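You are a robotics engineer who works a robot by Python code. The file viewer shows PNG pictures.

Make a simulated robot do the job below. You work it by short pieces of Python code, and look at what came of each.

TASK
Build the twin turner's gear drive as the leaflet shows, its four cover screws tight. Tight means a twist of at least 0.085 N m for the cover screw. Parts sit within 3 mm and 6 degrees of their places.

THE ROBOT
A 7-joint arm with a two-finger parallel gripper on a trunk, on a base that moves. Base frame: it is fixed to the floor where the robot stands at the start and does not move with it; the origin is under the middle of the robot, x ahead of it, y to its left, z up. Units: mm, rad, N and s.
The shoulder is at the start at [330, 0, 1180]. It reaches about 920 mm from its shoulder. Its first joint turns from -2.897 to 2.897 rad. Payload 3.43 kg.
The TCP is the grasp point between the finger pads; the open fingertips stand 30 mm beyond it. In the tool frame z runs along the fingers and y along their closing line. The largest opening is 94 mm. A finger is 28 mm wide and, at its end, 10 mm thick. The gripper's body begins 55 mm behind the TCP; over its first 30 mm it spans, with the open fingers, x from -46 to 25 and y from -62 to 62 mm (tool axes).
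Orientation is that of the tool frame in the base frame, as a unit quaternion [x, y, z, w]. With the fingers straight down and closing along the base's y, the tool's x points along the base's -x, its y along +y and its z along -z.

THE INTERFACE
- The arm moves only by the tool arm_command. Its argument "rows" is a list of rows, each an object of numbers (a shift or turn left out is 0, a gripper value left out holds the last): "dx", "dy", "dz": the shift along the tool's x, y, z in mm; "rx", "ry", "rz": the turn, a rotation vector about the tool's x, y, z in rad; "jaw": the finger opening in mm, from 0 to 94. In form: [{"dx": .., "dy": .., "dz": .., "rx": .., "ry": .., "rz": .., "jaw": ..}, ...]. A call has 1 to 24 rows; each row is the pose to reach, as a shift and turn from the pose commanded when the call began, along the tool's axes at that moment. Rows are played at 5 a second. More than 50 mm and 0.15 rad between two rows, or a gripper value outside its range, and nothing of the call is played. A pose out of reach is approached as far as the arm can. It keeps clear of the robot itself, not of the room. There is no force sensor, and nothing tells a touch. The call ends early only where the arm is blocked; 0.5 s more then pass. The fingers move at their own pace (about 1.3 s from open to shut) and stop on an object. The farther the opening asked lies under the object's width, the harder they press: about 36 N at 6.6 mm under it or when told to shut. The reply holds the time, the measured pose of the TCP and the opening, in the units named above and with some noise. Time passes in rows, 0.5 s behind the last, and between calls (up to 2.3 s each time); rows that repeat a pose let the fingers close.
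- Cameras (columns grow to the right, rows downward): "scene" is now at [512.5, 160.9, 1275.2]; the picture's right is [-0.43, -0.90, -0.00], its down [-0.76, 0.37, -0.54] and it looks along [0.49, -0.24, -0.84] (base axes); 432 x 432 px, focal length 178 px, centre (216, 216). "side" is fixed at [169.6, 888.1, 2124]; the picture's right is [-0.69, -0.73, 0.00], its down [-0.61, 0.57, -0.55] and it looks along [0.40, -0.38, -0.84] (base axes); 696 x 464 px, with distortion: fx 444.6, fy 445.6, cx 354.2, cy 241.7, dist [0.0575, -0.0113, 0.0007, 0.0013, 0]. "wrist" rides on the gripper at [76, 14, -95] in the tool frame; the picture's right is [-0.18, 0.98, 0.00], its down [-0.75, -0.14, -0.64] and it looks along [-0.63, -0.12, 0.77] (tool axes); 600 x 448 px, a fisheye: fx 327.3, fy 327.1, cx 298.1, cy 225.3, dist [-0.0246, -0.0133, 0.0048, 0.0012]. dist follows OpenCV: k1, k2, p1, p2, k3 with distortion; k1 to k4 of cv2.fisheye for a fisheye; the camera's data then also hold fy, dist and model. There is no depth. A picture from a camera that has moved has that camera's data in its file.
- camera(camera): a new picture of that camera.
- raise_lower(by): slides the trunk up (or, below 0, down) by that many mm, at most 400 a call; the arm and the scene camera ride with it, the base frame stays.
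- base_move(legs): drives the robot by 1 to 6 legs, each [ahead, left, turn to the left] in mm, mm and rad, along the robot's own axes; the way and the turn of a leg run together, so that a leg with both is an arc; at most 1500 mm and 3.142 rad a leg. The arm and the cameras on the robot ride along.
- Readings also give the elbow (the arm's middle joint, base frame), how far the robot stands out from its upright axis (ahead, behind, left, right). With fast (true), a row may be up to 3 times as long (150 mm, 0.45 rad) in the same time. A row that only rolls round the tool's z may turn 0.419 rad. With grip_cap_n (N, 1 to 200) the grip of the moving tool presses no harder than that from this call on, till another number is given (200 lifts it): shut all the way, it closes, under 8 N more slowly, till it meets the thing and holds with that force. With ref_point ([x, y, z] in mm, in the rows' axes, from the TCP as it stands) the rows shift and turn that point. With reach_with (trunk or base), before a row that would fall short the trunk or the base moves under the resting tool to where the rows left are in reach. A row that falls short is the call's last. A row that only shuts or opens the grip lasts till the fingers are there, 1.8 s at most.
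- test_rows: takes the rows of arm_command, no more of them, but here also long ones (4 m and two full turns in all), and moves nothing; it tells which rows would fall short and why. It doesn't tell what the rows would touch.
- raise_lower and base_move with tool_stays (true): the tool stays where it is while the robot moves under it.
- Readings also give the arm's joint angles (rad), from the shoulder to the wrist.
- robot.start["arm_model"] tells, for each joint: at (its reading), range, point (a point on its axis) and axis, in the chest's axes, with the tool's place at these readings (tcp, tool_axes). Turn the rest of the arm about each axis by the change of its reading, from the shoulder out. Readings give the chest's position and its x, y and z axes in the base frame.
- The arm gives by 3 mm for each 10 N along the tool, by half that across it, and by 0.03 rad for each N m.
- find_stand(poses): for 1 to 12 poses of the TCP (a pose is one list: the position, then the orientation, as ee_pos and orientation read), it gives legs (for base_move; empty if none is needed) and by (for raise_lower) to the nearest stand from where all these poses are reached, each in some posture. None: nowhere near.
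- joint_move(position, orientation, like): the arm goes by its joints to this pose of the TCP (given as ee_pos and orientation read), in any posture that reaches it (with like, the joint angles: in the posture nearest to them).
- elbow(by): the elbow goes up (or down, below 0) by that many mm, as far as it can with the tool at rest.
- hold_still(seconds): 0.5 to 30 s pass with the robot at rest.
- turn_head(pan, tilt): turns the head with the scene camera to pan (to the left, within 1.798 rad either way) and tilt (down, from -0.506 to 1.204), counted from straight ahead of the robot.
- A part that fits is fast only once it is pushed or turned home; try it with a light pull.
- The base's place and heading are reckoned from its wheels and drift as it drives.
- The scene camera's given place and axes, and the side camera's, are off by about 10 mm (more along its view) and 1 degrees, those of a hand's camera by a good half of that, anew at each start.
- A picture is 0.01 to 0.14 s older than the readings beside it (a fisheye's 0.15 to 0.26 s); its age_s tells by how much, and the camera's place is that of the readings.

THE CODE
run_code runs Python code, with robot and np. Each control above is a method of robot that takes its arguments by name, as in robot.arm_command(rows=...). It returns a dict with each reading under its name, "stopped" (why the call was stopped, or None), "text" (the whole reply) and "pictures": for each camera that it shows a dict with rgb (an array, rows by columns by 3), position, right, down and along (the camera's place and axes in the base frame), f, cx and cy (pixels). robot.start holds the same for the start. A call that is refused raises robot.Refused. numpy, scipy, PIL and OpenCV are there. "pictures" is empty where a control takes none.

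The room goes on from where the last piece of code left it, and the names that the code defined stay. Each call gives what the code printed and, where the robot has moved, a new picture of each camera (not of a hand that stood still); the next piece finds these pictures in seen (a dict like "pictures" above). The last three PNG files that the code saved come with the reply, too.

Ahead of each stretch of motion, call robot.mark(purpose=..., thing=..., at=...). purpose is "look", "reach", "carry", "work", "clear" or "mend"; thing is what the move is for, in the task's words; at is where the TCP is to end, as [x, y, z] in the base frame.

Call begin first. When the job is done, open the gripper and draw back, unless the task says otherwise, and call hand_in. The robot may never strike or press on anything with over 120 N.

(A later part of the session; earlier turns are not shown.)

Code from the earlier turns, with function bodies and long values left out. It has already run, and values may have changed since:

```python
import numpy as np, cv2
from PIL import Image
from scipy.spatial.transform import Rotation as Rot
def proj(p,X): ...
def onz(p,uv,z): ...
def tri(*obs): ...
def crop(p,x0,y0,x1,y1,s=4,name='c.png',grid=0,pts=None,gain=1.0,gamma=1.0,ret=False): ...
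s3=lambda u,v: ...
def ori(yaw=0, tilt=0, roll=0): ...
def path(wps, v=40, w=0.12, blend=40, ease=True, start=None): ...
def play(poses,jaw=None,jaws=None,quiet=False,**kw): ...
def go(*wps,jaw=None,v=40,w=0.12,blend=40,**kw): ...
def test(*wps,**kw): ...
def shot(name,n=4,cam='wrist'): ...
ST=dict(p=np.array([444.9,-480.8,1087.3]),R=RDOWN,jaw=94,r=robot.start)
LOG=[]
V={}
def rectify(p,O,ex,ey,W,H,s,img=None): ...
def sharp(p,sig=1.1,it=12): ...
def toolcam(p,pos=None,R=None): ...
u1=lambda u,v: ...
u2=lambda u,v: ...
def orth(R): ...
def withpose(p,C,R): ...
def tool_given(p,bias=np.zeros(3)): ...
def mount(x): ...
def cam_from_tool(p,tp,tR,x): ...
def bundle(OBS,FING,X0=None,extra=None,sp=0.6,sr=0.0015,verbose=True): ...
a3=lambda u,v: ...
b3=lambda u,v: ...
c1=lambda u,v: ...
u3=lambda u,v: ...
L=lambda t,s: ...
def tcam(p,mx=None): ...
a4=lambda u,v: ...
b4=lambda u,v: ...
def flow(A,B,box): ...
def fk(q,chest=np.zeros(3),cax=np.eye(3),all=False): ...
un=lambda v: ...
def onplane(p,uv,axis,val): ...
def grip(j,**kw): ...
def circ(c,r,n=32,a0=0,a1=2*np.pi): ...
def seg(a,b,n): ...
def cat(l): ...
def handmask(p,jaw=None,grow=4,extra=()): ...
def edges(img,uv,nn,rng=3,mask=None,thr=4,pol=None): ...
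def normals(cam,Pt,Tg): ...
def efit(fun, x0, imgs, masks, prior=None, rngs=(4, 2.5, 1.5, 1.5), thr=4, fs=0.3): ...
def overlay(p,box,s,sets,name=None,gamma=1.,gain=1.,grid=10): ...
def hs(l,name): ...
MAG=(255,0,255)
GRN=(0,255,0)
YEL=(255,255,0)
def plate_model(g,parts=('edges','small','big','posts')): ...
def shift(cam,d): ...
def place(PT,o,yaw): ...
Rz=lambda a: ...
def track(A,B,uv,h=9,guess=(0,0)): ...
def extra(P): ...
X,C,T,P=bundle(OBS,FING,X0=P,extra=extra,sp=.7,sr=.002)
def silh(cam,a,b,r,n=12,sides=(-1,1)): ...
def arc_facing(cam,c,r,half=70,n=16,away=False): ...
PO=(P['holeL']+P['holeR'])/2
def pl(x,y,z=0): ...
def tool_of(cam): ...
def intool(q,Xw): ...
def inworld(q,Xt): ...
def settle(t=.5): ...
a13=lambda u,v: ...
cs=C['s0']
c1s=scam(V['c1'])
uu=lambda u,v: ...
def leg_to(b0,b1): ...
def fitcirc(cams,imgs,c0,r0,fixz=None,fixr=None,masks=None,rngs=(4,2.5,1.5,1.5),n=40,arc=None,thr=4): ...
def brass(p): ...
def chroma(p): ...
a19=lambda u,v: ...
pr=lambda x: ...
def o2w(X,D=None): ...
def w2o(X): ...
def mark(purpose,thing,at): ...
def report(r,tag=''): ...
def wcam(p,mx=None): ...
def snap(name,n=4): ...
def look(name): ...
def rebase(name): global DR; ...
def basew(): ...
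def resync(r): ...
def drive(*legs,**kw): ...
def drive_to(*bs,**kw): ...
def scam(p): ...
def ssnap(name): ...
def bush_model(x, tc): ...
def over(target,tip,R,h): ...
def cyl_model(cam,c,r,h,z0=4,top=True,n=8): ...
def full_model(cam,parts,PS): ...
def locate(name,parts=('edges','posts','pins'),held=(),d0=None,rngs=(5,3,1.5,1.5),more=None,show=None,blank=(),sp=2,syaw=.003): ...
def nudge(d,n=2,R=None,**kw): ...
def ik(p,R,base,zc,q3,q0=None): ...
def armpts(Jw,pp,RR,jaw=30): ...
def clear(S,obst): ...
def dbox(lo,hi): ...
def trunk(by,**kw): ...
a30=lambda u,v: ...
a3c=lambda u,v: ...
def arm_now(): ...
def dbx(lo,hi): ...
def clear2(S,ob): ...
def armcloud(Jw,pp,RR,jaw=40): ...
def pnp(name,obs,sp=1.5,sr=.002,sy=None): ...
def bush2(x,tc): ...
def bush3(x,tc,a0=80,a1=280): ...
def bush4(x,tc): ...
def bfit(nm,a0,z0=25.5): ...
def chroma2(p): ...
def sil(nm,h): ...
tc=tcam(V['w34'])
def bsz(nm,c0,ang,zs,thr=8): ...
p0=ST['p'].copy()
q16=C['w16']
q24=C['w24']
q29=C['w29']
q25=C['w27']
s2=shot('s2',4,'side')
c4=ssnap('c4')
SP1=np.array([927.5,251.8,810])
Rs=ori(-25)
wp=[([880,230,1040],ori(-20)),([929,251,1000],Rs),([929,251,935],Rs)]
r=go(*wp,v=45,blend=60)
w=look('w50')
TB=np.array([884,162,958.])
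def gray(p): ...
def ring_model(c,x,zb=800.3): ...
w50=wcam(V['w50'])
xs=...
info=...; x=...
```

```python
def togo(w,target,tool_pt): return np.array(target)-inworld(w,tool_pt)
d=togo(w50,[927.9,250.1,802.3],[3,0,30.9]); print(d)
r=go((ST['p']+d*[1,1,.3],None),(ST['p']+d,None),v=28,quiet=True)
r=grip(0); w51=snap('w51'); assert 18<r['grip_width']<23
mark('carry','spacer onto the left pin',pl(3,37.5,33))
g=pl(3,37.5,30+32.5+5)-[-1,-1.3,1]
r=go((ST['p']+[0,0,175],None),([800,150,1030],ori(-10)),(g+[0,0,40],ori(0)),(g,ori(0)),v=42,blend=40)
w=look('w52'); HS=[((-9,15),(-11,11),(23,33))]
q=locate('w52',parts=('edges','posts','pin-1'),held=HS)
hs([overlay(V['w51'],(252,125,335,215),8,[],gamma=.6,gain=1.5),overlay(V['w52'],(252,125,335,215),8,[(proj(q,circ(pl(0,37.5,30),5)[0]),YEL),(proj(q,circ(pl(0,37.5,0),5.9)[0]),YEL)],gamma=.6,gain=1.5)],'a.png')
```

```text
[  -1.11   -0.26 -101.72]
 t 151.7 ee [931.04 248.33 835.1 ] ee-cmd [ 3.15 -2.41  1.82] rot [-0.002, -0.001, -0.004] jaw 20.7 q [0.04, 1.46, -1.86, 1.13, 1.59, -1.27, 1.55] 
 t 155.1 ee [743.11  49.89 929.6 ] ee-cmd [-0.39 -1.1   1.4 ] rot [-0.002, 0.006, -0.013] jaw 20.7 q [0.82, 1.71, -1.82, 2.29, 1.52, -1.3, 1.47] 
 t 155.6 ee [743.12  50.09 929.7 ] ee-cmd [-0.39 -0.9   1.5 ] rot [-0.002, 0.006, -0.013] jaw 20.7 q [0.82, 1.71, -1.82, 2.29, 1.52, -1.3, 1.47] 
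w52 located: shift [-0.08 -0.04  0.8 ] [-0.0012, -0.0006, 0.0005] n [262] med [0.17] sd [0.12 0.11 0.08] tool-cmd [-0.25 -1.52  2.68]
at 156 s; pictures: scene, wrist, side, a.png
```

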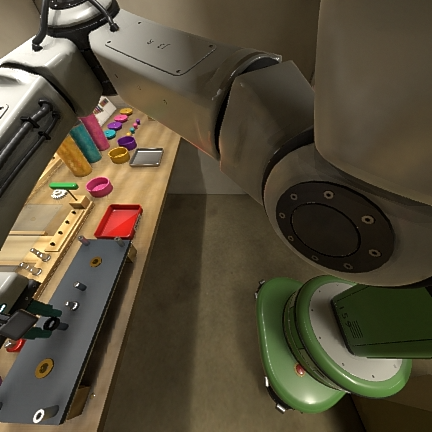

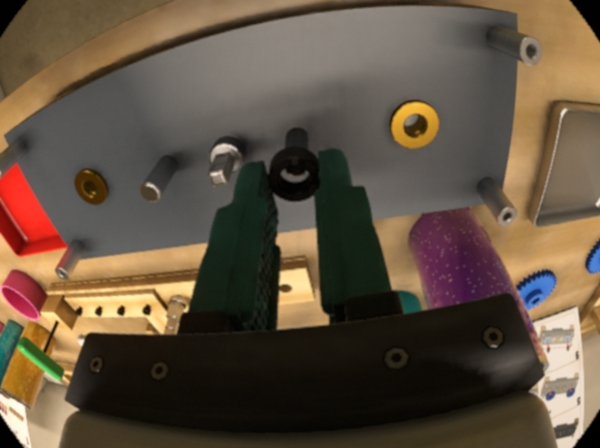

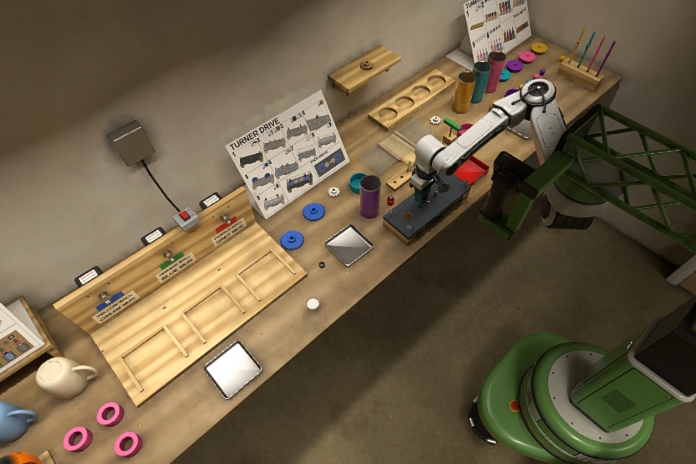

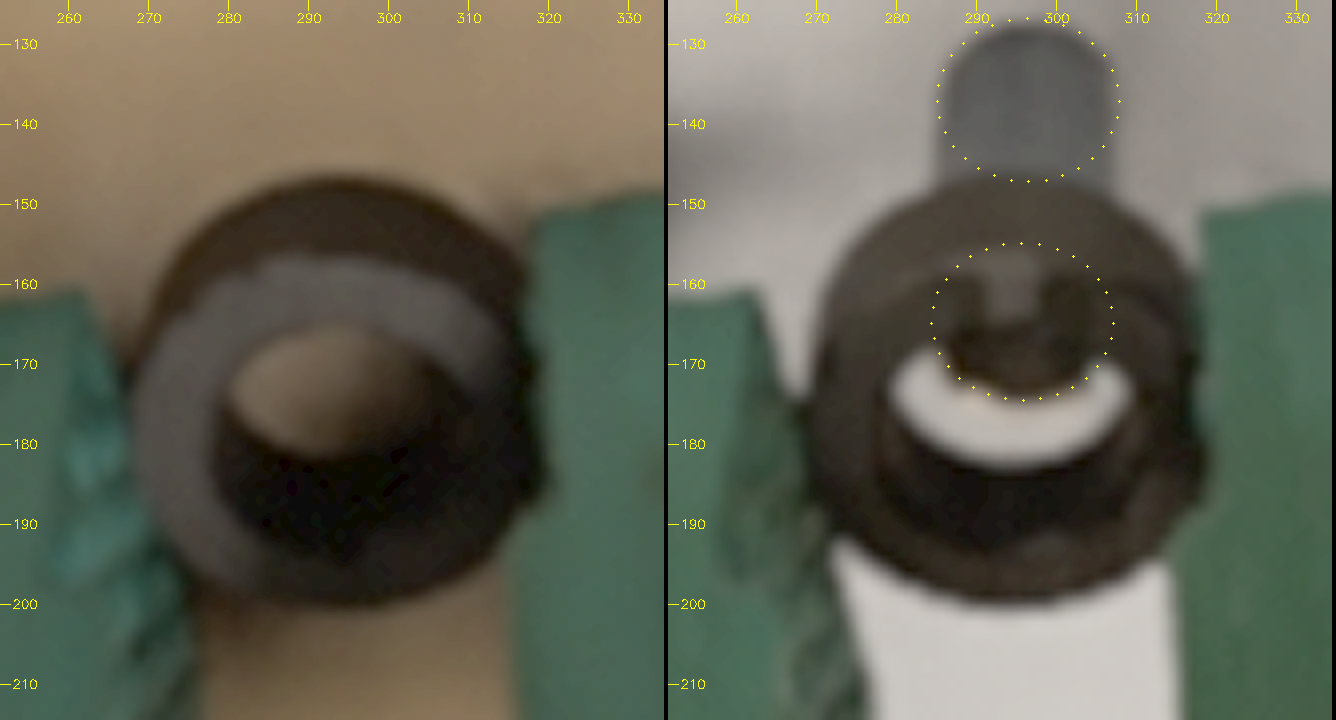

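```python
def ringfit(nm,zb,x0=5):
    def f(x):
        return [(tc,*cat([circ((x[0],x[1],zb-x[3]),x[2],24,np.radians(125),np.radians(245)),circ((x[0],x[1],zb),x[2],24,np.radians(-60),np.radians(70)),circ((x[0],x[1],zb),x[4],16,np.radians(135),np.radians(245))]))]
    x,info=efit(f,[x0,0,10.9,9,6.7],[V[nm]['f32']],[None],rngs=(4,3,2,1.5),prior=lambda x:[(x[3]-9)/.5]); print(nm,zb,x,info['n'],info['med'],info['sd']); return x
print(w51['tp'])
for zb in (34,35,36): xr=ringfit('w52',zb)
print('pin top in tool',intool(q,pl(0,37.5,30)))
```

```text
[931.12 247.41 834.85]
w52 34 [ 4.87  0.06 10.55  9.15  6.91] [64] [0.11] [0.11 0.04 0.09 0.29 0.11]
w52 35 [ 4.29 -0.06 10.65  9.19  6.95] [64] [0.11] [0.11 0.04 0.09 0.29 0.11]
w52 36 [ 3.71 -0.19 10.74  9.23  7.  ] [64] [0.11] [0.11 0.04 0.09 0.29 0.11]
pin top in tool [ 3.53  0.36 39.2 ]
at 156 s; pictures: none, as the robot has not moved
```

```python
tip=np.array([4.3,-.05,35]); e=togo(q,pl(0,37.5,0),tip); print(e)
p0=ST['p']+[e[0],e[1],0]
r=play([(p0+[0,0,-z],ST['R']) for z in (1,3.5,6,10,16,23,29,33,35.5,37)],quiet=True)
look('w53'); q=locate('w53',parts=('edges','posts','pin-1'),held=HS); print('to go',togo(q,pl(0,37.5,0),tip)); xr=ringfit('w53',35)
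```

```text
[  0.75   0.39 -34.21]
 t 158.2 ee [745.18  48.72 896.8 ] ee-cmd [ 0.92 -2.66  5.6 ] rot [0.0, 0.01, -0.003] jaw 20.7 q [0.8, 1.65, -1.89, 2.26, 1.44, -1.28, 1.47] 
w53 located: shift [-1.21  0.49  0.83] [-0.0019, -0.0019, -0.0001] n [232] med [0.17] sd [0.08 0.1  0.07] tool-cmd [-0.13 -1.7   5.98]
to go [-0.13  0.24 -0.5 ]
w53 35 [ 4.46  0.02 10.44  8.66  8.23] [35] [0.2] [0.15 0.08 0.14 0.43 0.14]
at 158 s; pictures: scene, wrist, side
```

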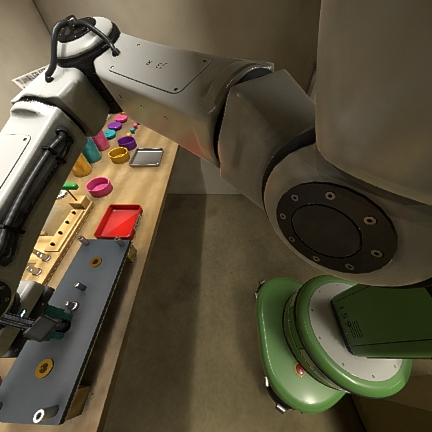

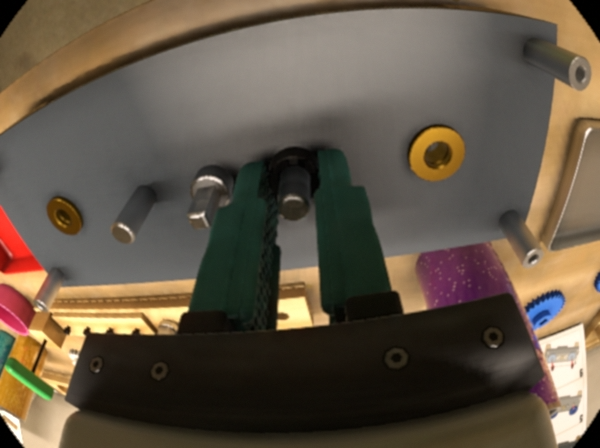

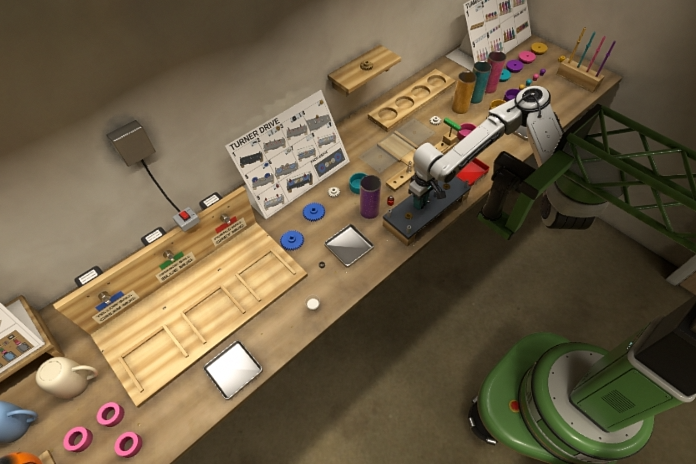

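```python
import dis
for n in ['w50','w51','w52','w53']:
    q=wcam(V[n]); print(n,q['tp'],Rot.from_matrix(q['tR']).as_quat(),V[n]['r']['grip_width'])
a=crop(V['w50'],0,0,600,448,2,ret=True,grid=50); Image.fromarray(a).save('a.png')
s=shot('s3',4,'side'); b=crop(s,100,40,560,400,3,ret=True,grid=50); Image.fromarray(b).save('b.png')
c=crop(V['w53'],0,0,600,448,2,ret=True,grid=50); Image.fromarray(c).save('c.png')
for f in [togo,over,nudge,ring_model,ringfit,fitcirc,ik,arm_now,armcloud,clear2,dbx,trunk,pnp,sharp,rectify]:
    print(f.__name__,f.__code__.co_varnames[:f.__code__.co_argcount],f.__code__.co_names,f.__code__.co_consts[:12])
```

```text
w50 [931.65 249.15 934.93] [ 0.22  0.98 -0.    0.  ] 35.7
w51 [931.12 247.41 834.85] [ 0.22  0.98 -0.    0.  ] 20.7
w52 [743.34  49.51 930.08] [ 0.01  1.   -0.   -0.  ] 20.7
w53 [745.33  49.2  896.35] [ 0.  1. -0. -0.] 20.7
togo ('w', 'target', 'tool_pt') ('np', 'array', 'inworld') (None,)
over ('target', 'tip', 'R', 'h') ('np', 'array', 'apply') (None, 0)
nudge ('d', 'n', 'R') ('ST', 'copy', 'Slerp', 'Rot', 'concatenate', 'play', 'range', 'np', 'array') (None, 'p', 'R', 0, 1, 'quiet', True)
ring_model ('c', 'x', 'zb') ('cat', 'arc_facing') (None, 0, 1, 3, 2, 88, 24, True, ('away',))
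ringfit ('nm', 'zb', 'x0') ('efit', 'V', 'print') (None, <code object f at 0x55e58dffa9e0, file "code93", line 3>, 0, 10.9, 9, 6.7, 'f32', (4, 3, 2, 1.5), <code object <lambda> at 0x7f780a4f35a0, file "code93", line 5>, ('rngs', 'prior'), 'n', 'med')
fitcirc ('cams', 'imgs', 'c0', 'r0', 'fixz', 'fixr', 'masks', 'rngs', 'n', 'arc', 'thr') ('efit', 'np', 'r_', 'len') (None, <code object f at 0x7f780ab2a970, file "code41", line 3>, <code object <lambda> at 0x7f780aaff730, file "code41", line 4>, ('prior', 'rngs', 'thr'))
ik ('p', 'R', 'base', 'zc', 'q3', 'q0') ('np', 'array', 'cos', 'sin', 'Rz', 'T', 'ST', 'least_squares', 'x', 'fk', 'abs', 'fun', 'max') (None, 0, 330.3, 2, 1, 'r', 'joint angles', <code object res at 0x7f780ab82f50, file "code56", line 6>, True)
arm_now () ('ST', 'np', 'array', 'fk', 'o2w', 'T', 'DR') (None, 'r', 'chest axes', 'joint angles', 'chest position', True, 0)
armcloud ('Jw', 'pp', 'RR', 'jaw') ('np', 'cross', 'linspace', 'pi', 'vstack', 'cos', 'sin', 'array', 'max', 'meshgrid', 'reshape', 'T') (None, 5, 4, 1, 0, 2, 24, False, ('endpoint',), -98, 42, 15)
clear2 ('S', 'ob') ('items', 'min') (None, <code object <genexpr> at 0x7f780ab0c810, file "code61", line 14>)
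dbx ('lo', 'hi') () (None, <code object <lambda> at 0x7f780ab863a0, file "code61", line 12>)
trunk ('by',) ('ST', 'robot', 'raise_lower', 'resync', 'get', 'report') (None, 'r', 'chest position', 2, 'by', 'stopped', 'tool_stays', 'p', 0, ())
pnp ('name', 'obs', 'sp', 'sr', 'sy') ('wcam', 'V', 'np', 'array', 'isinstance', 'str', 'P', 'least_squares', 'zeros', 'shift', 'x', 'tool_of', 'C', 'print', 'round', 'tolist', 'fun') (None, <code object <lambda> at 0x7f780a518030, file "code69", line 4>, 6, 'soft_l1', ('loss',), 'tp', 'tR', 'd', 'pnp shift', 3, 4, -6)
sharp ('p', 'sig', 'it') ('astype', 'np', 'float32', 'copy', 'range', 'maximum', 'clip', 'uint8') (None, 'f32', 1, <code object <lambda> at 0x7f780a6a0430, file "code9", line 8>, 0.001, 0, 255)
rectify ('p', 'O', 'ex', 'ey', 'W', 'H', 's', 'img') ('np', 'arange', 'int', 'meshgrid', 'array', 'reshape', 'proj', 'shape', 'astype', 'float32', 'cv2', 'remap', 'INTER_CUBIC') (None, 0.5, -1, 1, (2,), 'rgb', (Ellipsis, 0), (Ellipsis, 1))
at 158 s; pictures: a.png, b.png, c.png
```

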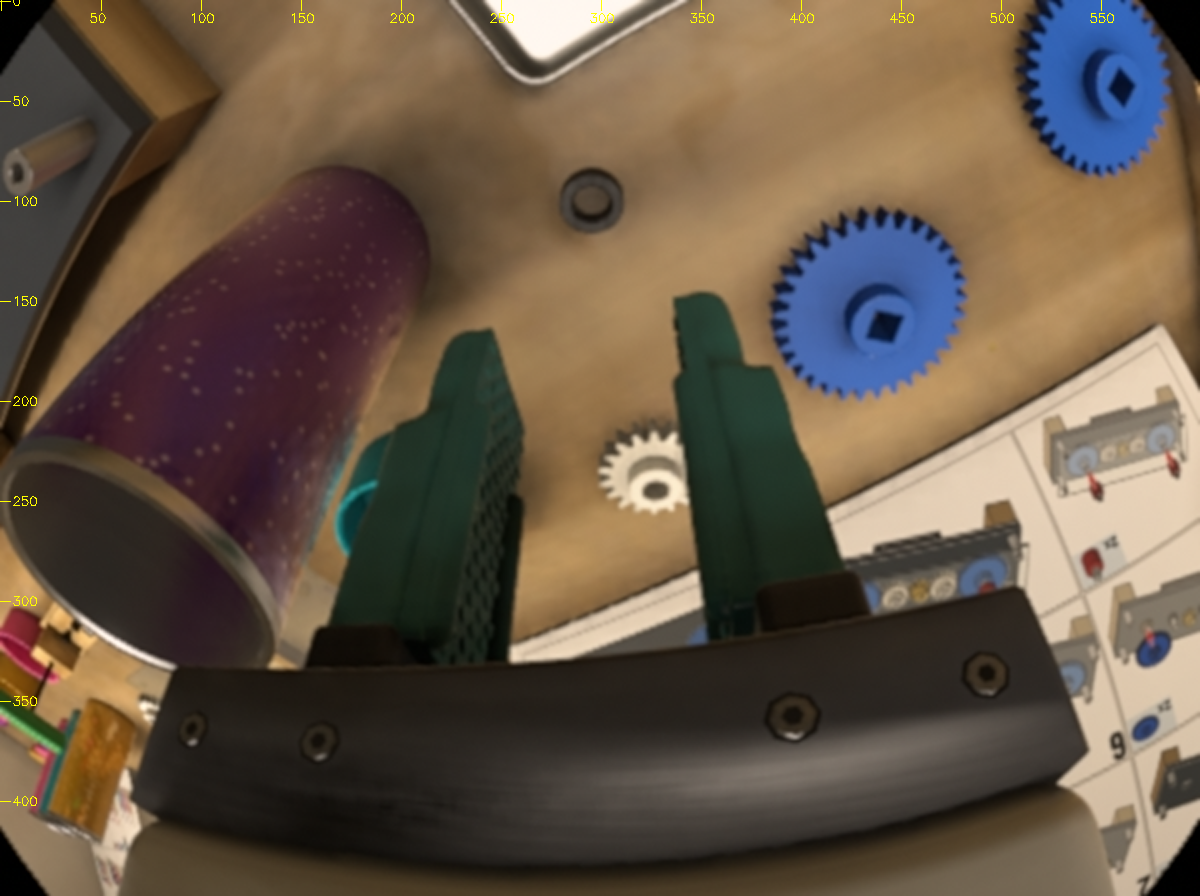

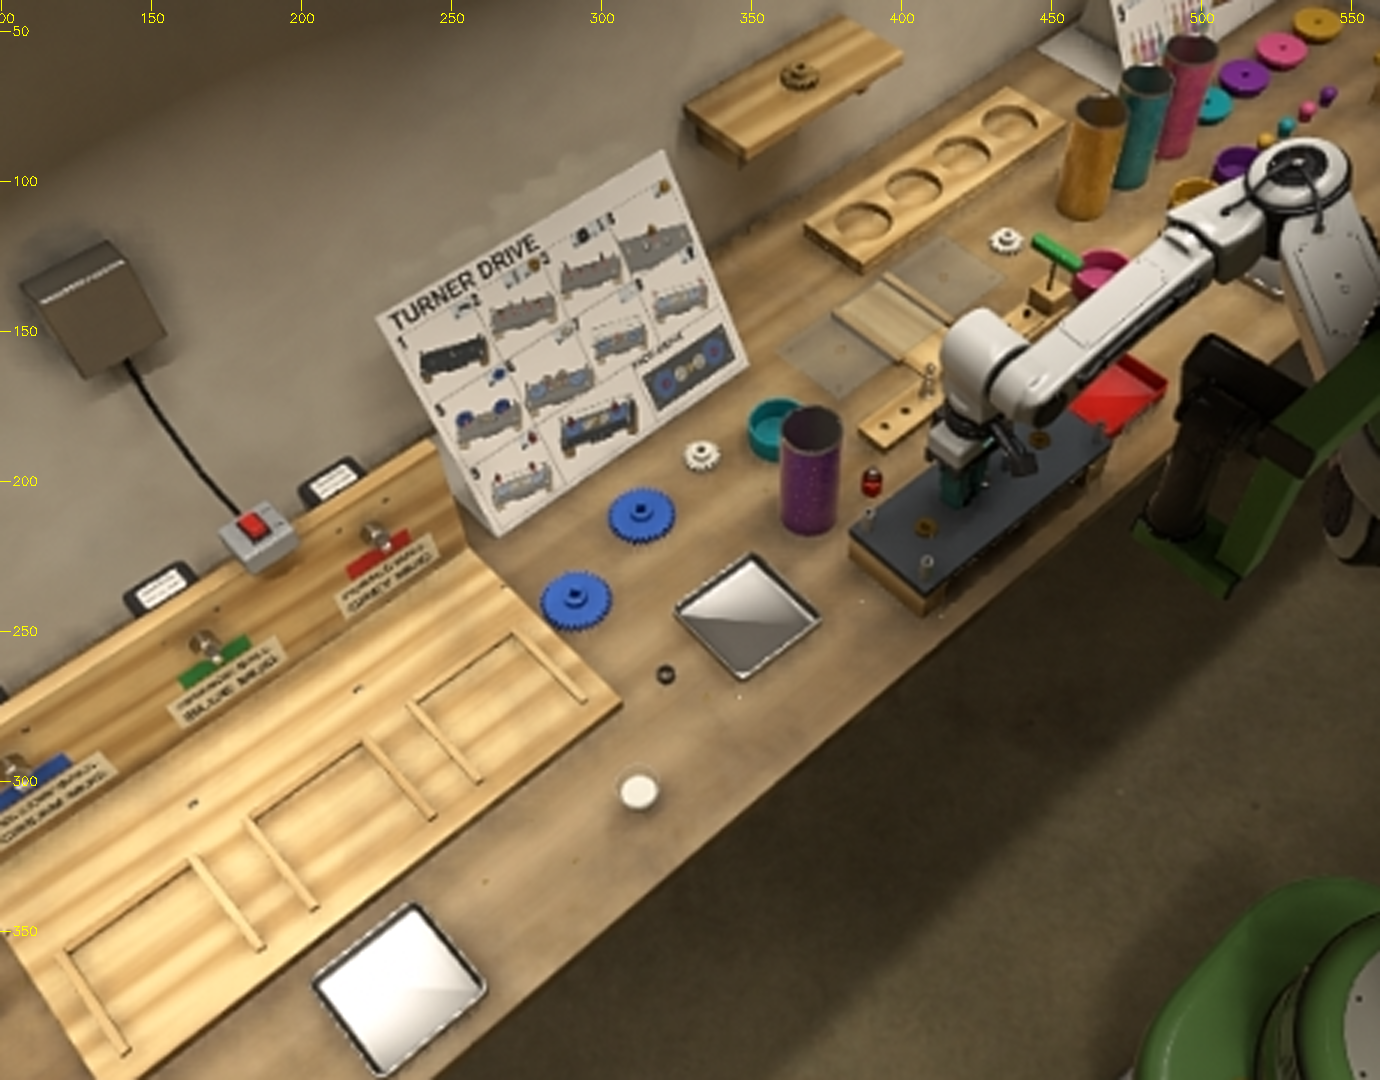

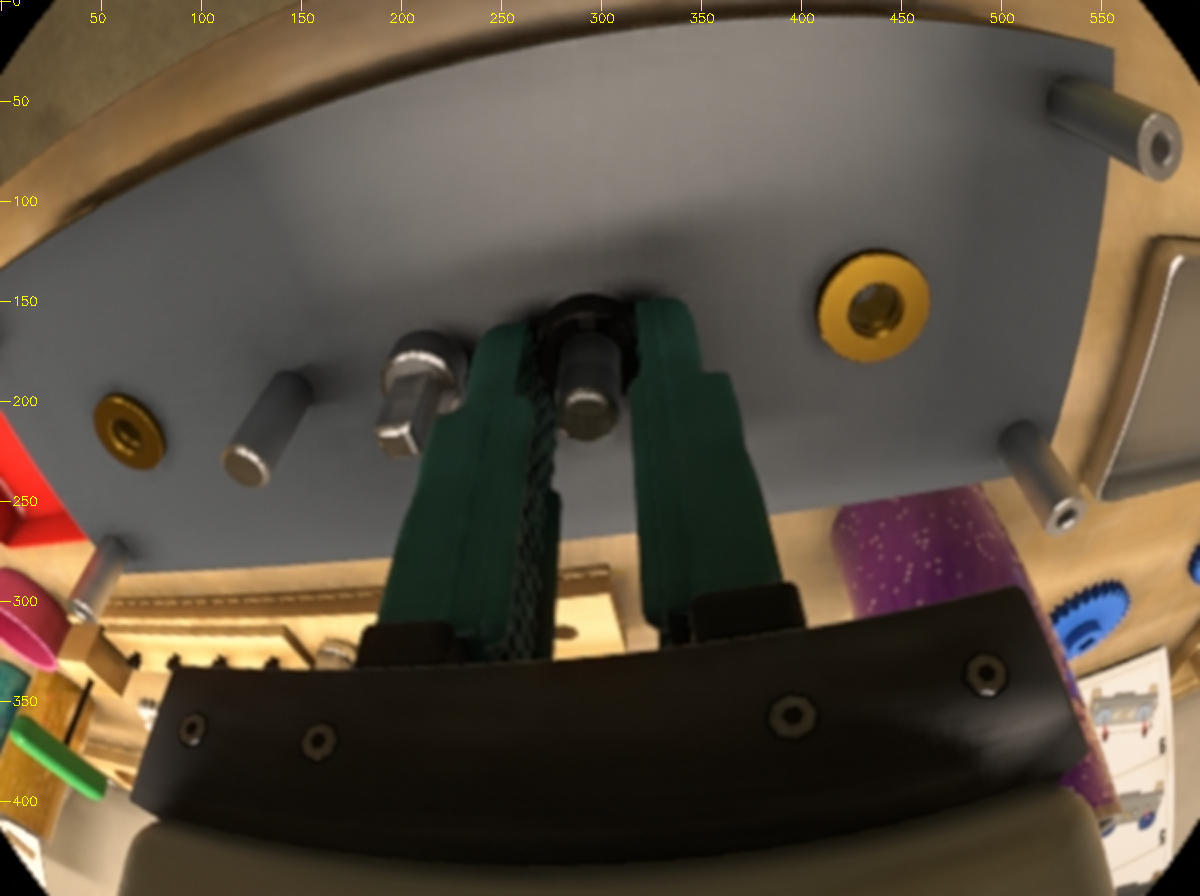

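```python
p=ST['p'].copy()
for yw in (0,15,-15):
    R=ori(yw); tgt=over((828.6,443.6,800.3),(5,0,35),R,0); print(tgt)
    test((p+[0,0,60],None),((775,250,955),R),(tgt+[0,0,60],R),(tgt,R))
```

```text
[833.6 443.6 835.3]
16 rows
every row is in reach
[833.43 444.89 835.3 ]
16 rows
every row is in reach
[833.43 442.31 835.3 ]
16 rows
every row is in reach
at 158 s; pictures: scene, wrist, side
```

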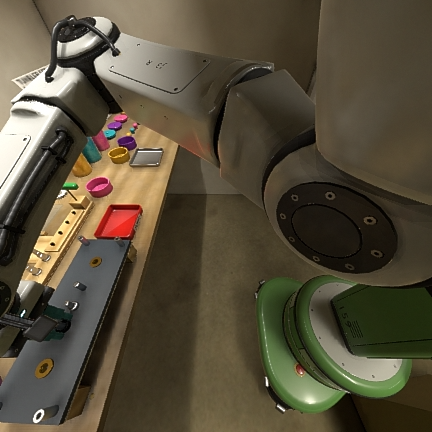

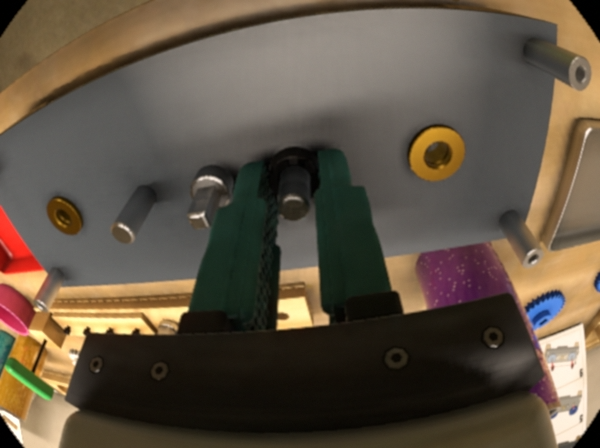

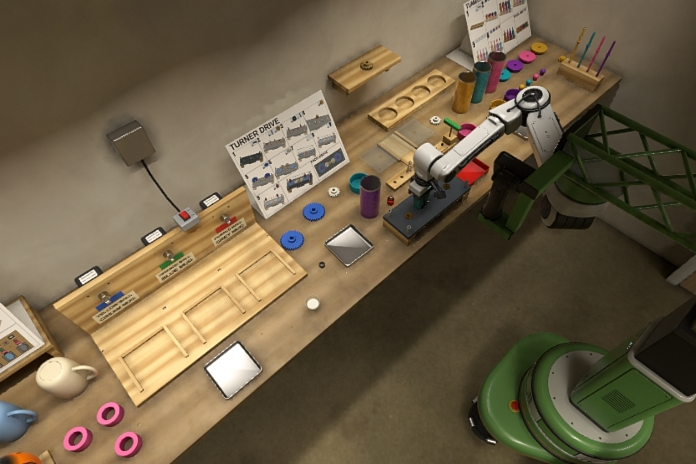

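```python
p=ST['p'].copy()
mark('clear','spacer',p+[0,0,55])
play([(p+[0,0,2],ST['R'])]*1+[(p+[0,0,2.5],ST['R'])],jaw=27,quiet=True)
print(ST['r']['grip_width'])
R=ori(0); tgt=over((828.6,443.6,800.3),(5,0,35),R,0)
mark('reach','spacer',tgt)
ps=path([(p+[0,0,66],None),((778,250,957),R),(tgt+[0,0,85],R),(tgt+[0,0,40],R)],blend=25)
js=[None]*len(ps); js[5]=36
r=play(ps,jaws=js)
q=look('w54')
overlay(V['w54'],(150,20,450,260),4,[(proj(q,circ((828.6,443.6,809.3),10.75)[0]),MAG)],'a.png',grid=20);
```

```text
26.6
 t 162.6 ee [834.16 442.47 878.7 ] ee-cmd [ 0.56 -1.13  3.4 ] rot [-0.004, 0.002, 0.001] jaw 35.7 q [-0.35, 1.48, -1.76, 0.98, 1.6, -1.36, 1.34] 
 t 163.1 ee [834.16 442.37 878.5 ] ee-cmd [ 0.56 -1.23  3.2 ] rot [-0.004, 0.002, 0.001] jaw 35.7 q [-0.35, 1.48, -1.76, 0.98, 1.6, -1.36, 1.34]
at 163 s; pictures: scene, wrist, side, a.png
```

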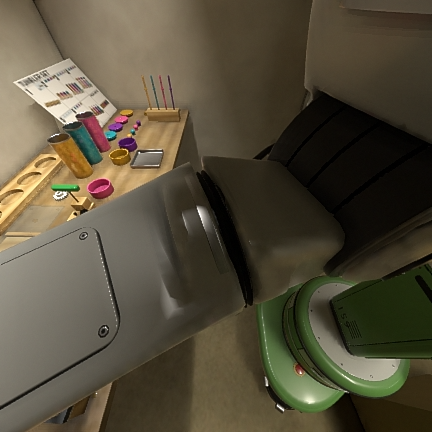

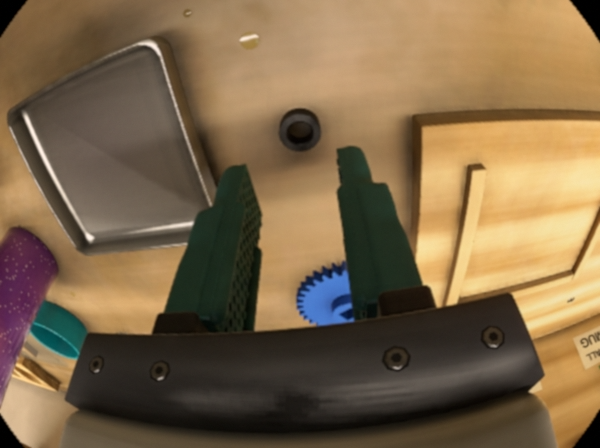

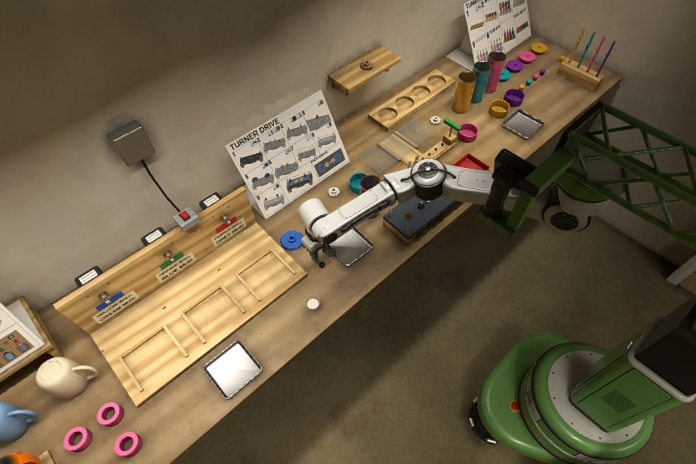

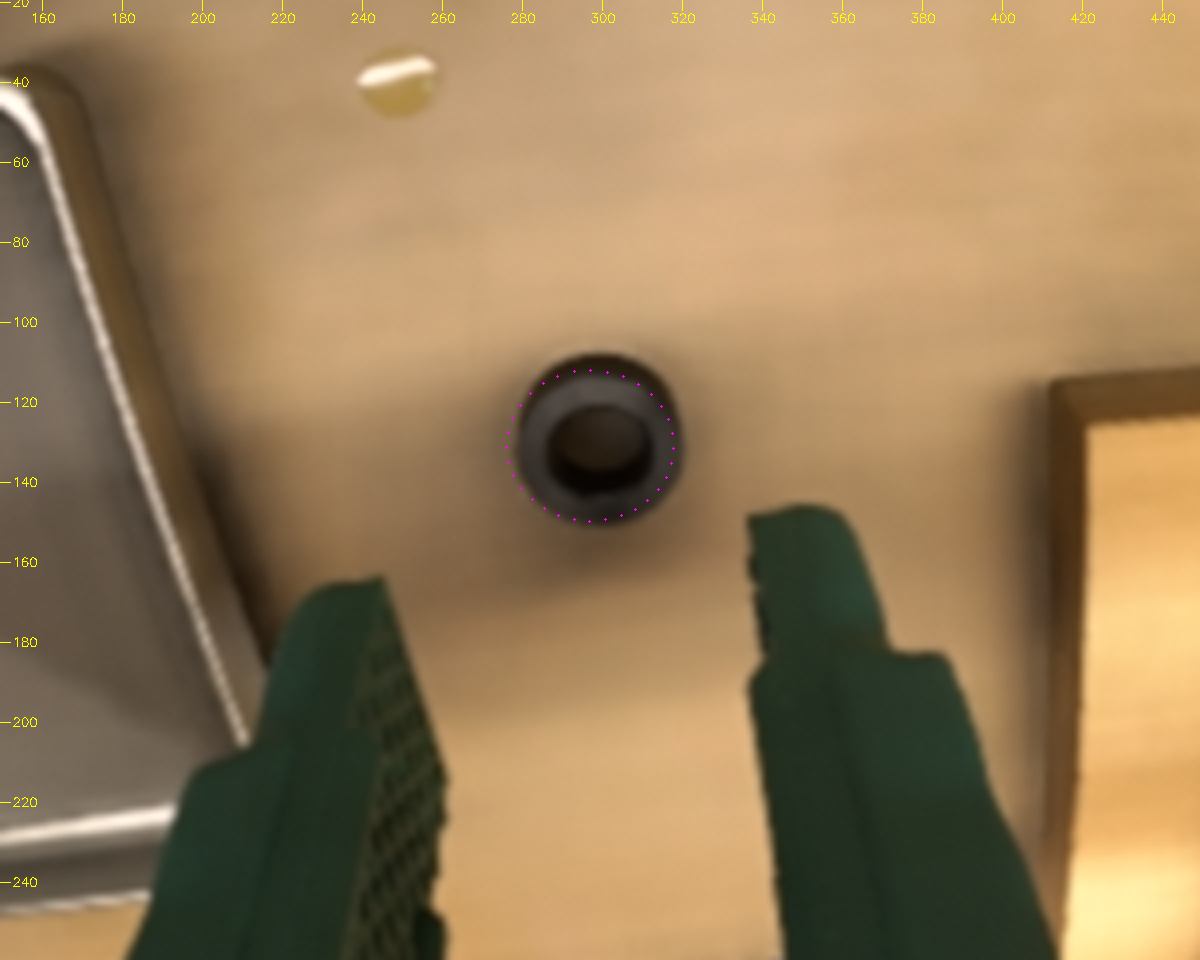

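```python
def f(x): return [(q,*ring_model(q,x))]
x,info=efit(f,[829,444.8,10.8,9],[V['w54']['f32']],[None],rngs=(3,2,1.5),prior=lambda x:np.r_[(x[2]-10.8)/.3,(x[3]-9)/.3])
print(x,info['n'],info['med'])
overlay(V['w54'],(260,90,340,170),8,[(proj(q,ring_model(q,x)[0]),MAG)],'a.png');
tgt=over((x[0],x[1],800.3),(5,0,34),ori(0),0); d=togo(q,(x[0],x[1],800.3),(5,0,34)); print(tgt,d,ST['p']+d,q['tp'])
```

```text
Traceback (most recent call last):
  File "code102", line 2, in <module>
    x,info=efit(f,[829,444.8,10.8,9],[V['w54']['f32']],[None],rngs=(3,2,1.5),prior=lambda x:np.r_[(x[2]-10.8)/.3,(x[3]-9)/.3])
           ~~~~^^^^^^^^^^^^^^^^^^^^^^^^^^^^^^^^^^^^^^^^^^^^^^^^^^^^^^^^^^^^^^^^^^^^^^^^^^^^^^^^^^^^^^^^^^^^^^^^^^^^^^^^^^^^^^^
TypeError: float() argument must be a string or a real number, not 'dict'
at 163 s; pictures: none, as the robot has not moved
```

```python
import traceback
def spm(c,x,zb=800.3):
    return cat([arc_facing(c,(x[0],x[1],zb),x[2],88,24),arc_facing(c,(x[0],x[1],zb+x[3]),x[2],88,24,away=True)])
q=wcam(V['w54'])
try:
    x,info=efit(lambda x:[(q,*spm(q,x))],[829,444.8,10.8,9],[V['w54']['f32']],[None],rngs=(3,2,1.5),prior=lambda x:np.r_[(x[2]-10.8)/.3,(x[3]-9)/.3])
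    print(x,info['n'],info['med'])
    overlay(V['w54'],(260,90,340,170),8,[(proj(q,spm(q,x)[0]),MAG)],'a.png');
    tgt=over((x[0],x[1],800.3),(5,0,34),ori(0),0); d=togo(q,(x[0],x[1],800.3),(5,0,34)); print(tgt,d,ST['p']+d,q['tp'])
except Exception: traceback.print_exc()
```

```text
[829.68 444.6   10.81   8.82] [48] [0.09]
[834.68 444.6  834.3 ] [ -0.61   2.3  -44.03] [832.99 445.9  831.27] [835.33 442.38 878.32]
at 163 s; pictures: a.png
```

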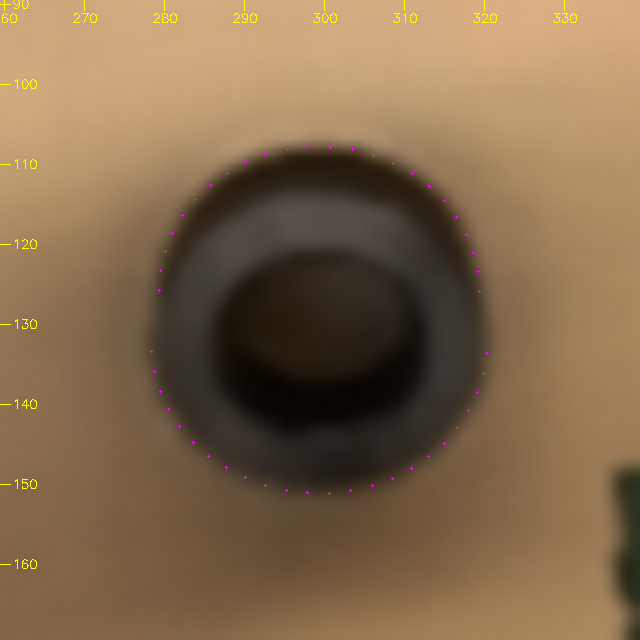

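```python
t=ST['p']+d+[0,0,.3]
mark('reach','spacer',tgt)
go((t+[0,0,14],None),(t,None),v=22,blend=8)
r=grip(0)
q=snap('w55'); print(q['tp'])
crop(V['w55'],200,100,400,260,5,'a.png',grid=20,gamma=.7)
```

```text
t 164.4 ee [834.47 445.56 832.1 ] ee-cmd [ 1.47 -0.33  0.53] rot [-0.004, 0.002, 0.001] jaw 35.7 q [-0.4, 1.4, -1.76, 0.87, 1.56, -1.32, 1.3] 
 t 165.4 ee [833.54 444.79 832.2 ] ee-cmd [ 0.55 -1.1   0.63] rot [-0.004, 0.002, 0.001] jaw 20.7 q [-0.4, 1.4, -1.76, 0.86, 1.56, -1.32, 1.29] 
[834.69 443.68 832.15]
at 165 s; pictures: scene, wrist, side, a.png
```

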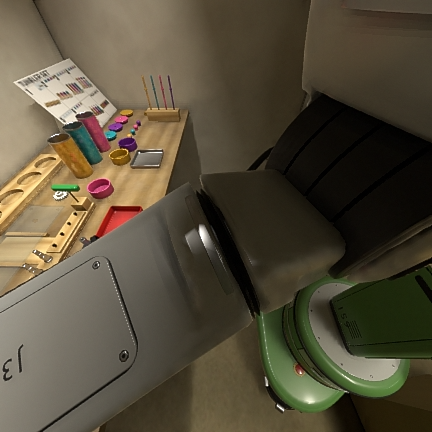

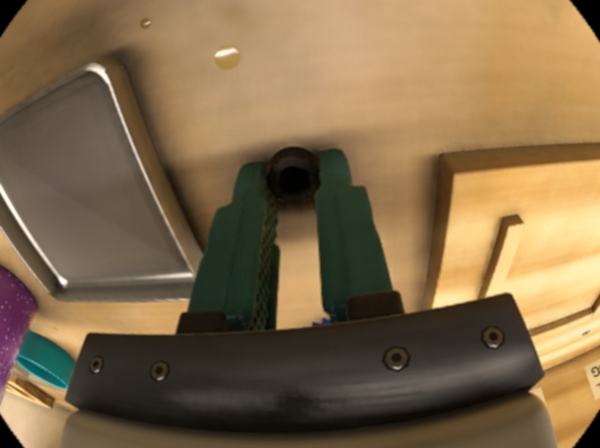

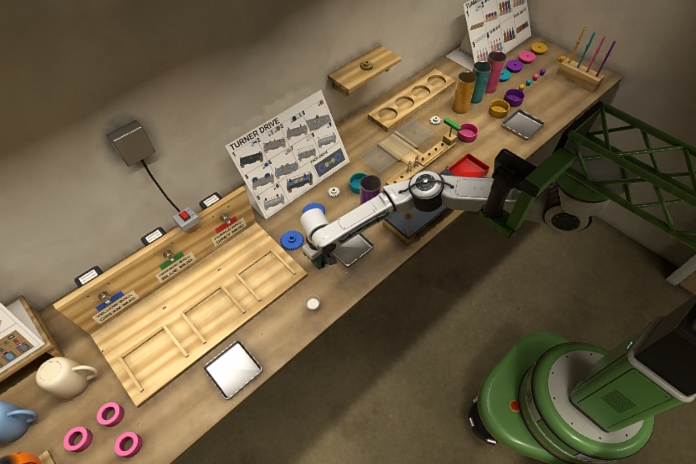

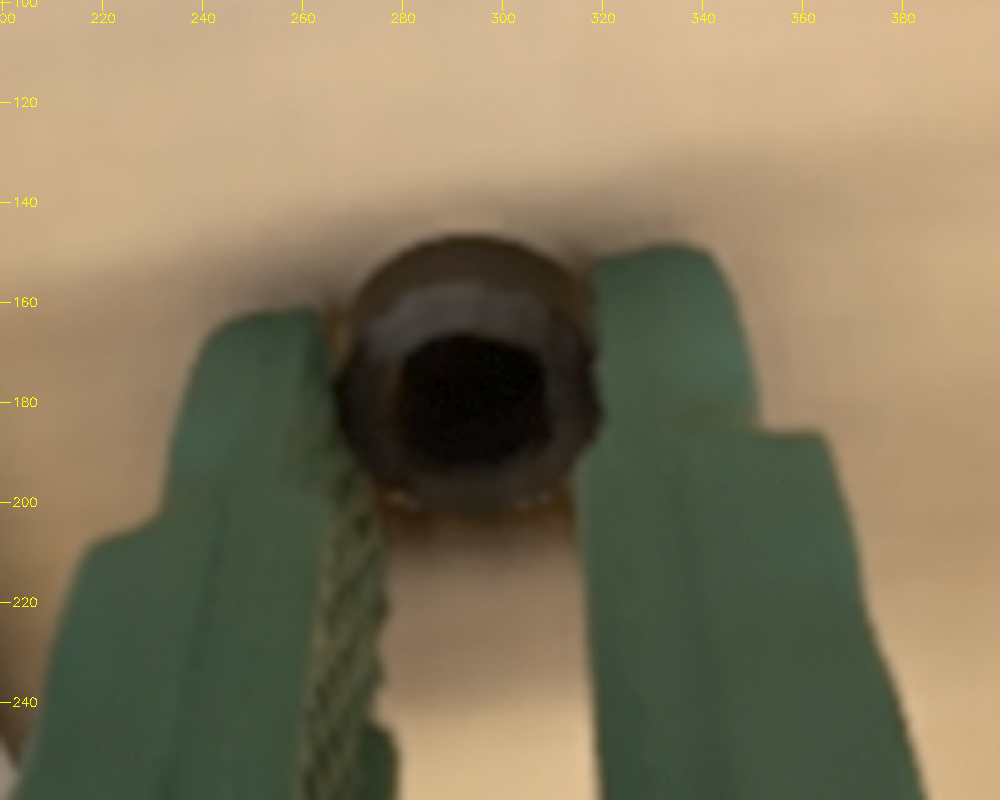

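```python
tc=tcam(V['w55'])
def spm_t(x,zb,n=24):  # spacer in tool frame
    return cat([arc_facing(tc,(x[0],x[1],zb),10.8,62,n),arc_facing(tc,(x[0],x[1],zb-9),6.8,85,n,away=True)])
xs,info=efit(lambda x:[(tc,*arc_facing(tc,(x[0],x[1],32.4),10.8,62,24))],[5,0],[V['w55']['f32']],[None],rngs=(3,2,1.5)); print(xs,info['n'],info['med'])
R=ori(0); tgt=over(pl(0,-37.5,30),(xs[0],xs[1],32.4),R,4.5); print(tgt)
mark('carry','spacer',over(pl(0,-37.5,0),(xs[0],xs[1],32.4),R,0))
p=ST['p'].copy()
go((p+[0,0,70],None),((782,260,955),R),(tgt+[0,25,26],R),(tgt,R),blend=30)
look('w56'); q=locate('w56',('edges','posts','pin1','big1','big-1'),held=HS,show='a.png')
print('pin top in tool',intool(q,pl(0,-37.5,30)),'base',intool(q,pl(0,-37.5,0)))
```

```text
[ 5.43 -0.09] [23] [0.08]
[743.79 -25.16 928.6 ]
 t 169.1 ee [743.74 -27.27 929.4 ] ee-cmd [-0.05 -2.11  0.8 ] rot [-0.002, 0.002, -0.003] jaw 20.7 q [1.01, 1.69, -1.82, 2.3, 1.49, -1.31, 1.3] 
 t 169.6 ee [743.75 -26.97 929.5 ] ee-cmd [-0.04 -1.81  0.9 ] rot [-0.002, 0.002, -0.003] jaw 20.7 q [1.0, 1.69, -1.82, 2.3, 1.49, -1.31, 1.3] 
w56 located: shift [-0.53  1.01  0.9 ] [-0.0036, -0.0012, -0.0022] n [237] med [0.21] sd [0.13 0.14 0.08] tool-cmd [-0.15 -1.44  1.75]
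pin top in tool [ 5.22  1.56 38.65] base [ 5.16  1.73 68.65]
at 170 s; pictures: scene, wrist, side, a.png
```

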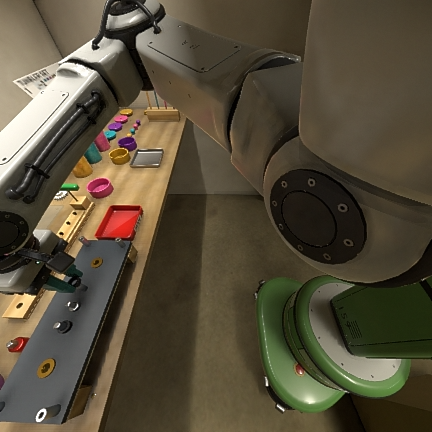

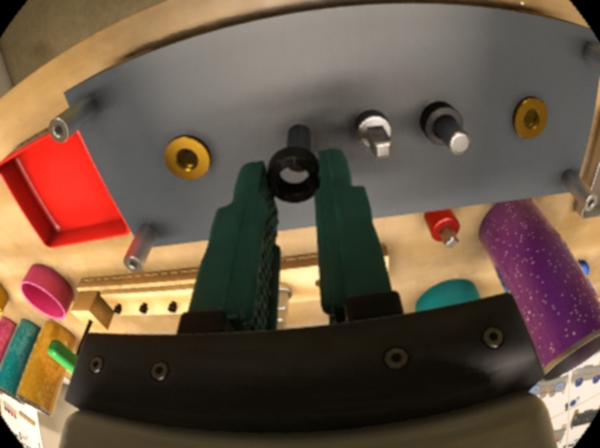

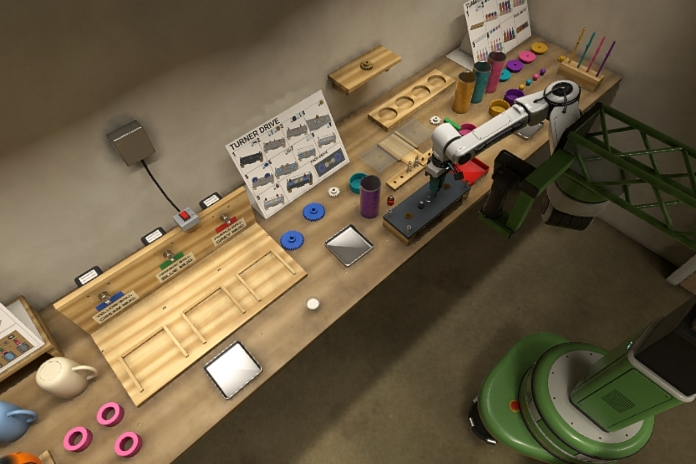

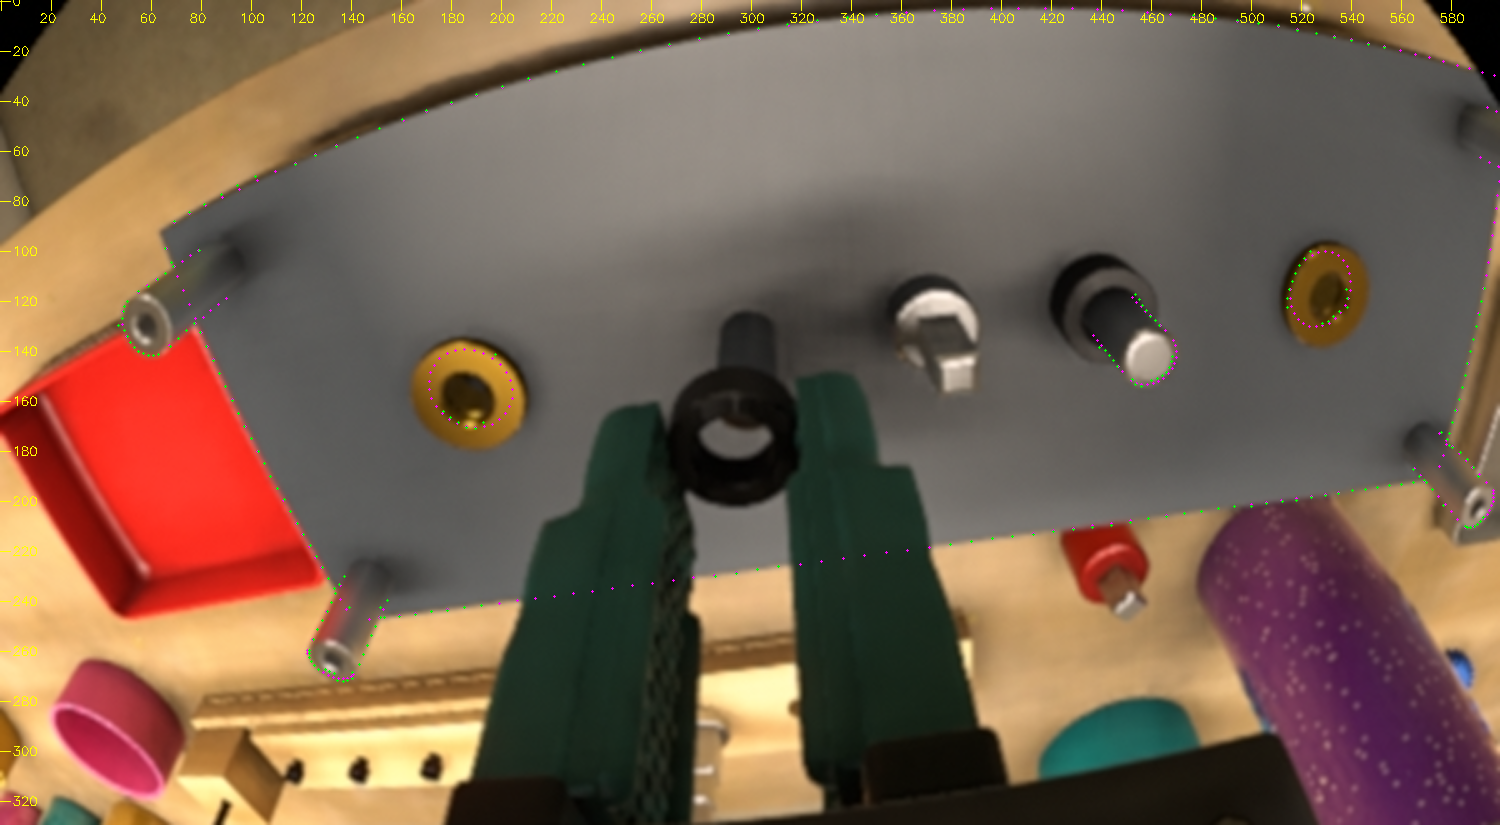

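```python
def ee(): return o2w(ST['r']['ee_pos'])
def servo(q,name,d,tol=.35,n=2,zt=None,it=2):
    # move so that the reading changes by d from its value in picture `name`
    e0=o2w(V[name]['r']['ee_pos']); goal=e0+d
    for i in range(it):
        err=goal-ee()
        if i and np.abs(err[:2]).max()<tol: break
        if i: err[2]=0
        nudge(err,n)
    print('servo err',goal-ee()); return goal
d=togo(q,pl(0,-37.5,30+1.5),(xs[0],xs[1],32.4)); print(d)
g=servo(q,'w56',d)
```

```text
[ 0.21  1.61 -4.76]
servo err [-3.17 -0.58 -0.86]
at 171 s; pictures: scene, wrist, side
```

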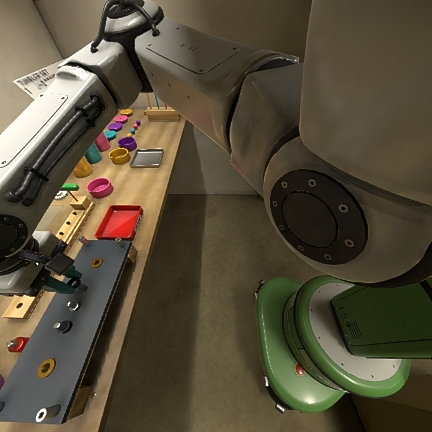

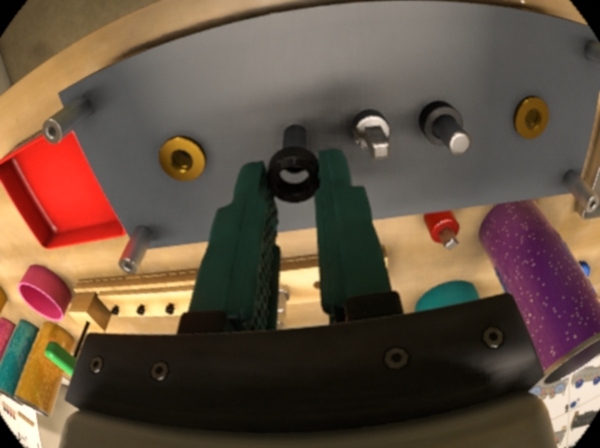

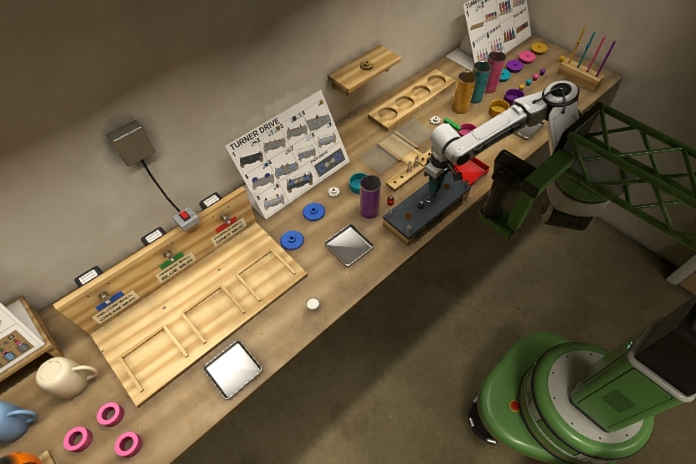

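```python
for l in LOG[-3:]: print(l['p'],o2w(l['r']['ee_pos']),l['r']['time'],l['r']['chest position'],l['r']['joint angles'])
print(ST['r']['text'])
look('w57'); q=locate('w57',('edges','posts','pin1'),held=HS)
print('pin top in tool',intool(q,pl(0,-37.5,30)),'base',intool(q,pl(0,-37.5,0)))
```

```text
[743.79 -25.16 928.6 ] [743.74 -27.27 929.4 ] 169.1 [336.6, -5.5, 1188.7] [1.007, 1.691, -1.824, 2.299, 1.494, -1.306, 1.295]
[744.   -23.55 923.84] [742.6  -25.53 925.3 ] 170.4 [336.7, -5.5, 1188.7] [1.002, 1.684, -1.833, 2.295, 1.482, -1.304, 1.299]
[745.36 -23.38 923.84] [747.13 -24.78 925.6 ] 171.2 [336.7, -5.5, 1188.7] [0.998, 1.686, -1.827, 2.29, 1.489, -1.306, 1.295]
time: 171.2
ee_pos: [754.7, -6.5, 925.6]
orientation: [-0.015, 1.0, -0.001, -0.001]
grip_width: 20.7
joint angles: [0.998, 1.686, -1.827, 2.29, 1.489, -1.306, 1.295]
elbow: [577.7, -290.2, 1221.3]
joints allow a turn about the tool's z of: [1.745, -4.189]
trunk travel left (down, up): [-388.0, 222.0]
robot x, y, heading: [5.1, -20.8, 0.036]
stands out: [793.0, 450.0, 334.0, 366.0]
chest position: [336.7, -5.5, 1188.7]
chest axes: [[0.9993, 0.0381, -0.0002], [-0.0381, 0.9993, 0.0], [0.0002, 0.0, 1.0]]
head pan, tilt: [-1.548, 0.901]
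 t 171.7 ee [747.22 -24.89 925.6 ] ee-cmd [ 1.86 -1.51  1.76] rot [-0.002, 0.002, -0.003] jaw 20.7 q [1.0, 1.69, -1.83, 2.29, 1.49, -1.31, 1.3] 
w57 located: shift [-0.92  0.5   1.29] [-0.0016, -0.0015, -0.0009] n [204] med [0.2] sd [0.14 0.15 0.09] tool-cmd [ 0.6  -1.79  3.75]
pin top in tool [ 7.53  0.1  35.91] base [ 7.48  0.27 65.91]
at 172 s; pictures: scene, wrist, side
```

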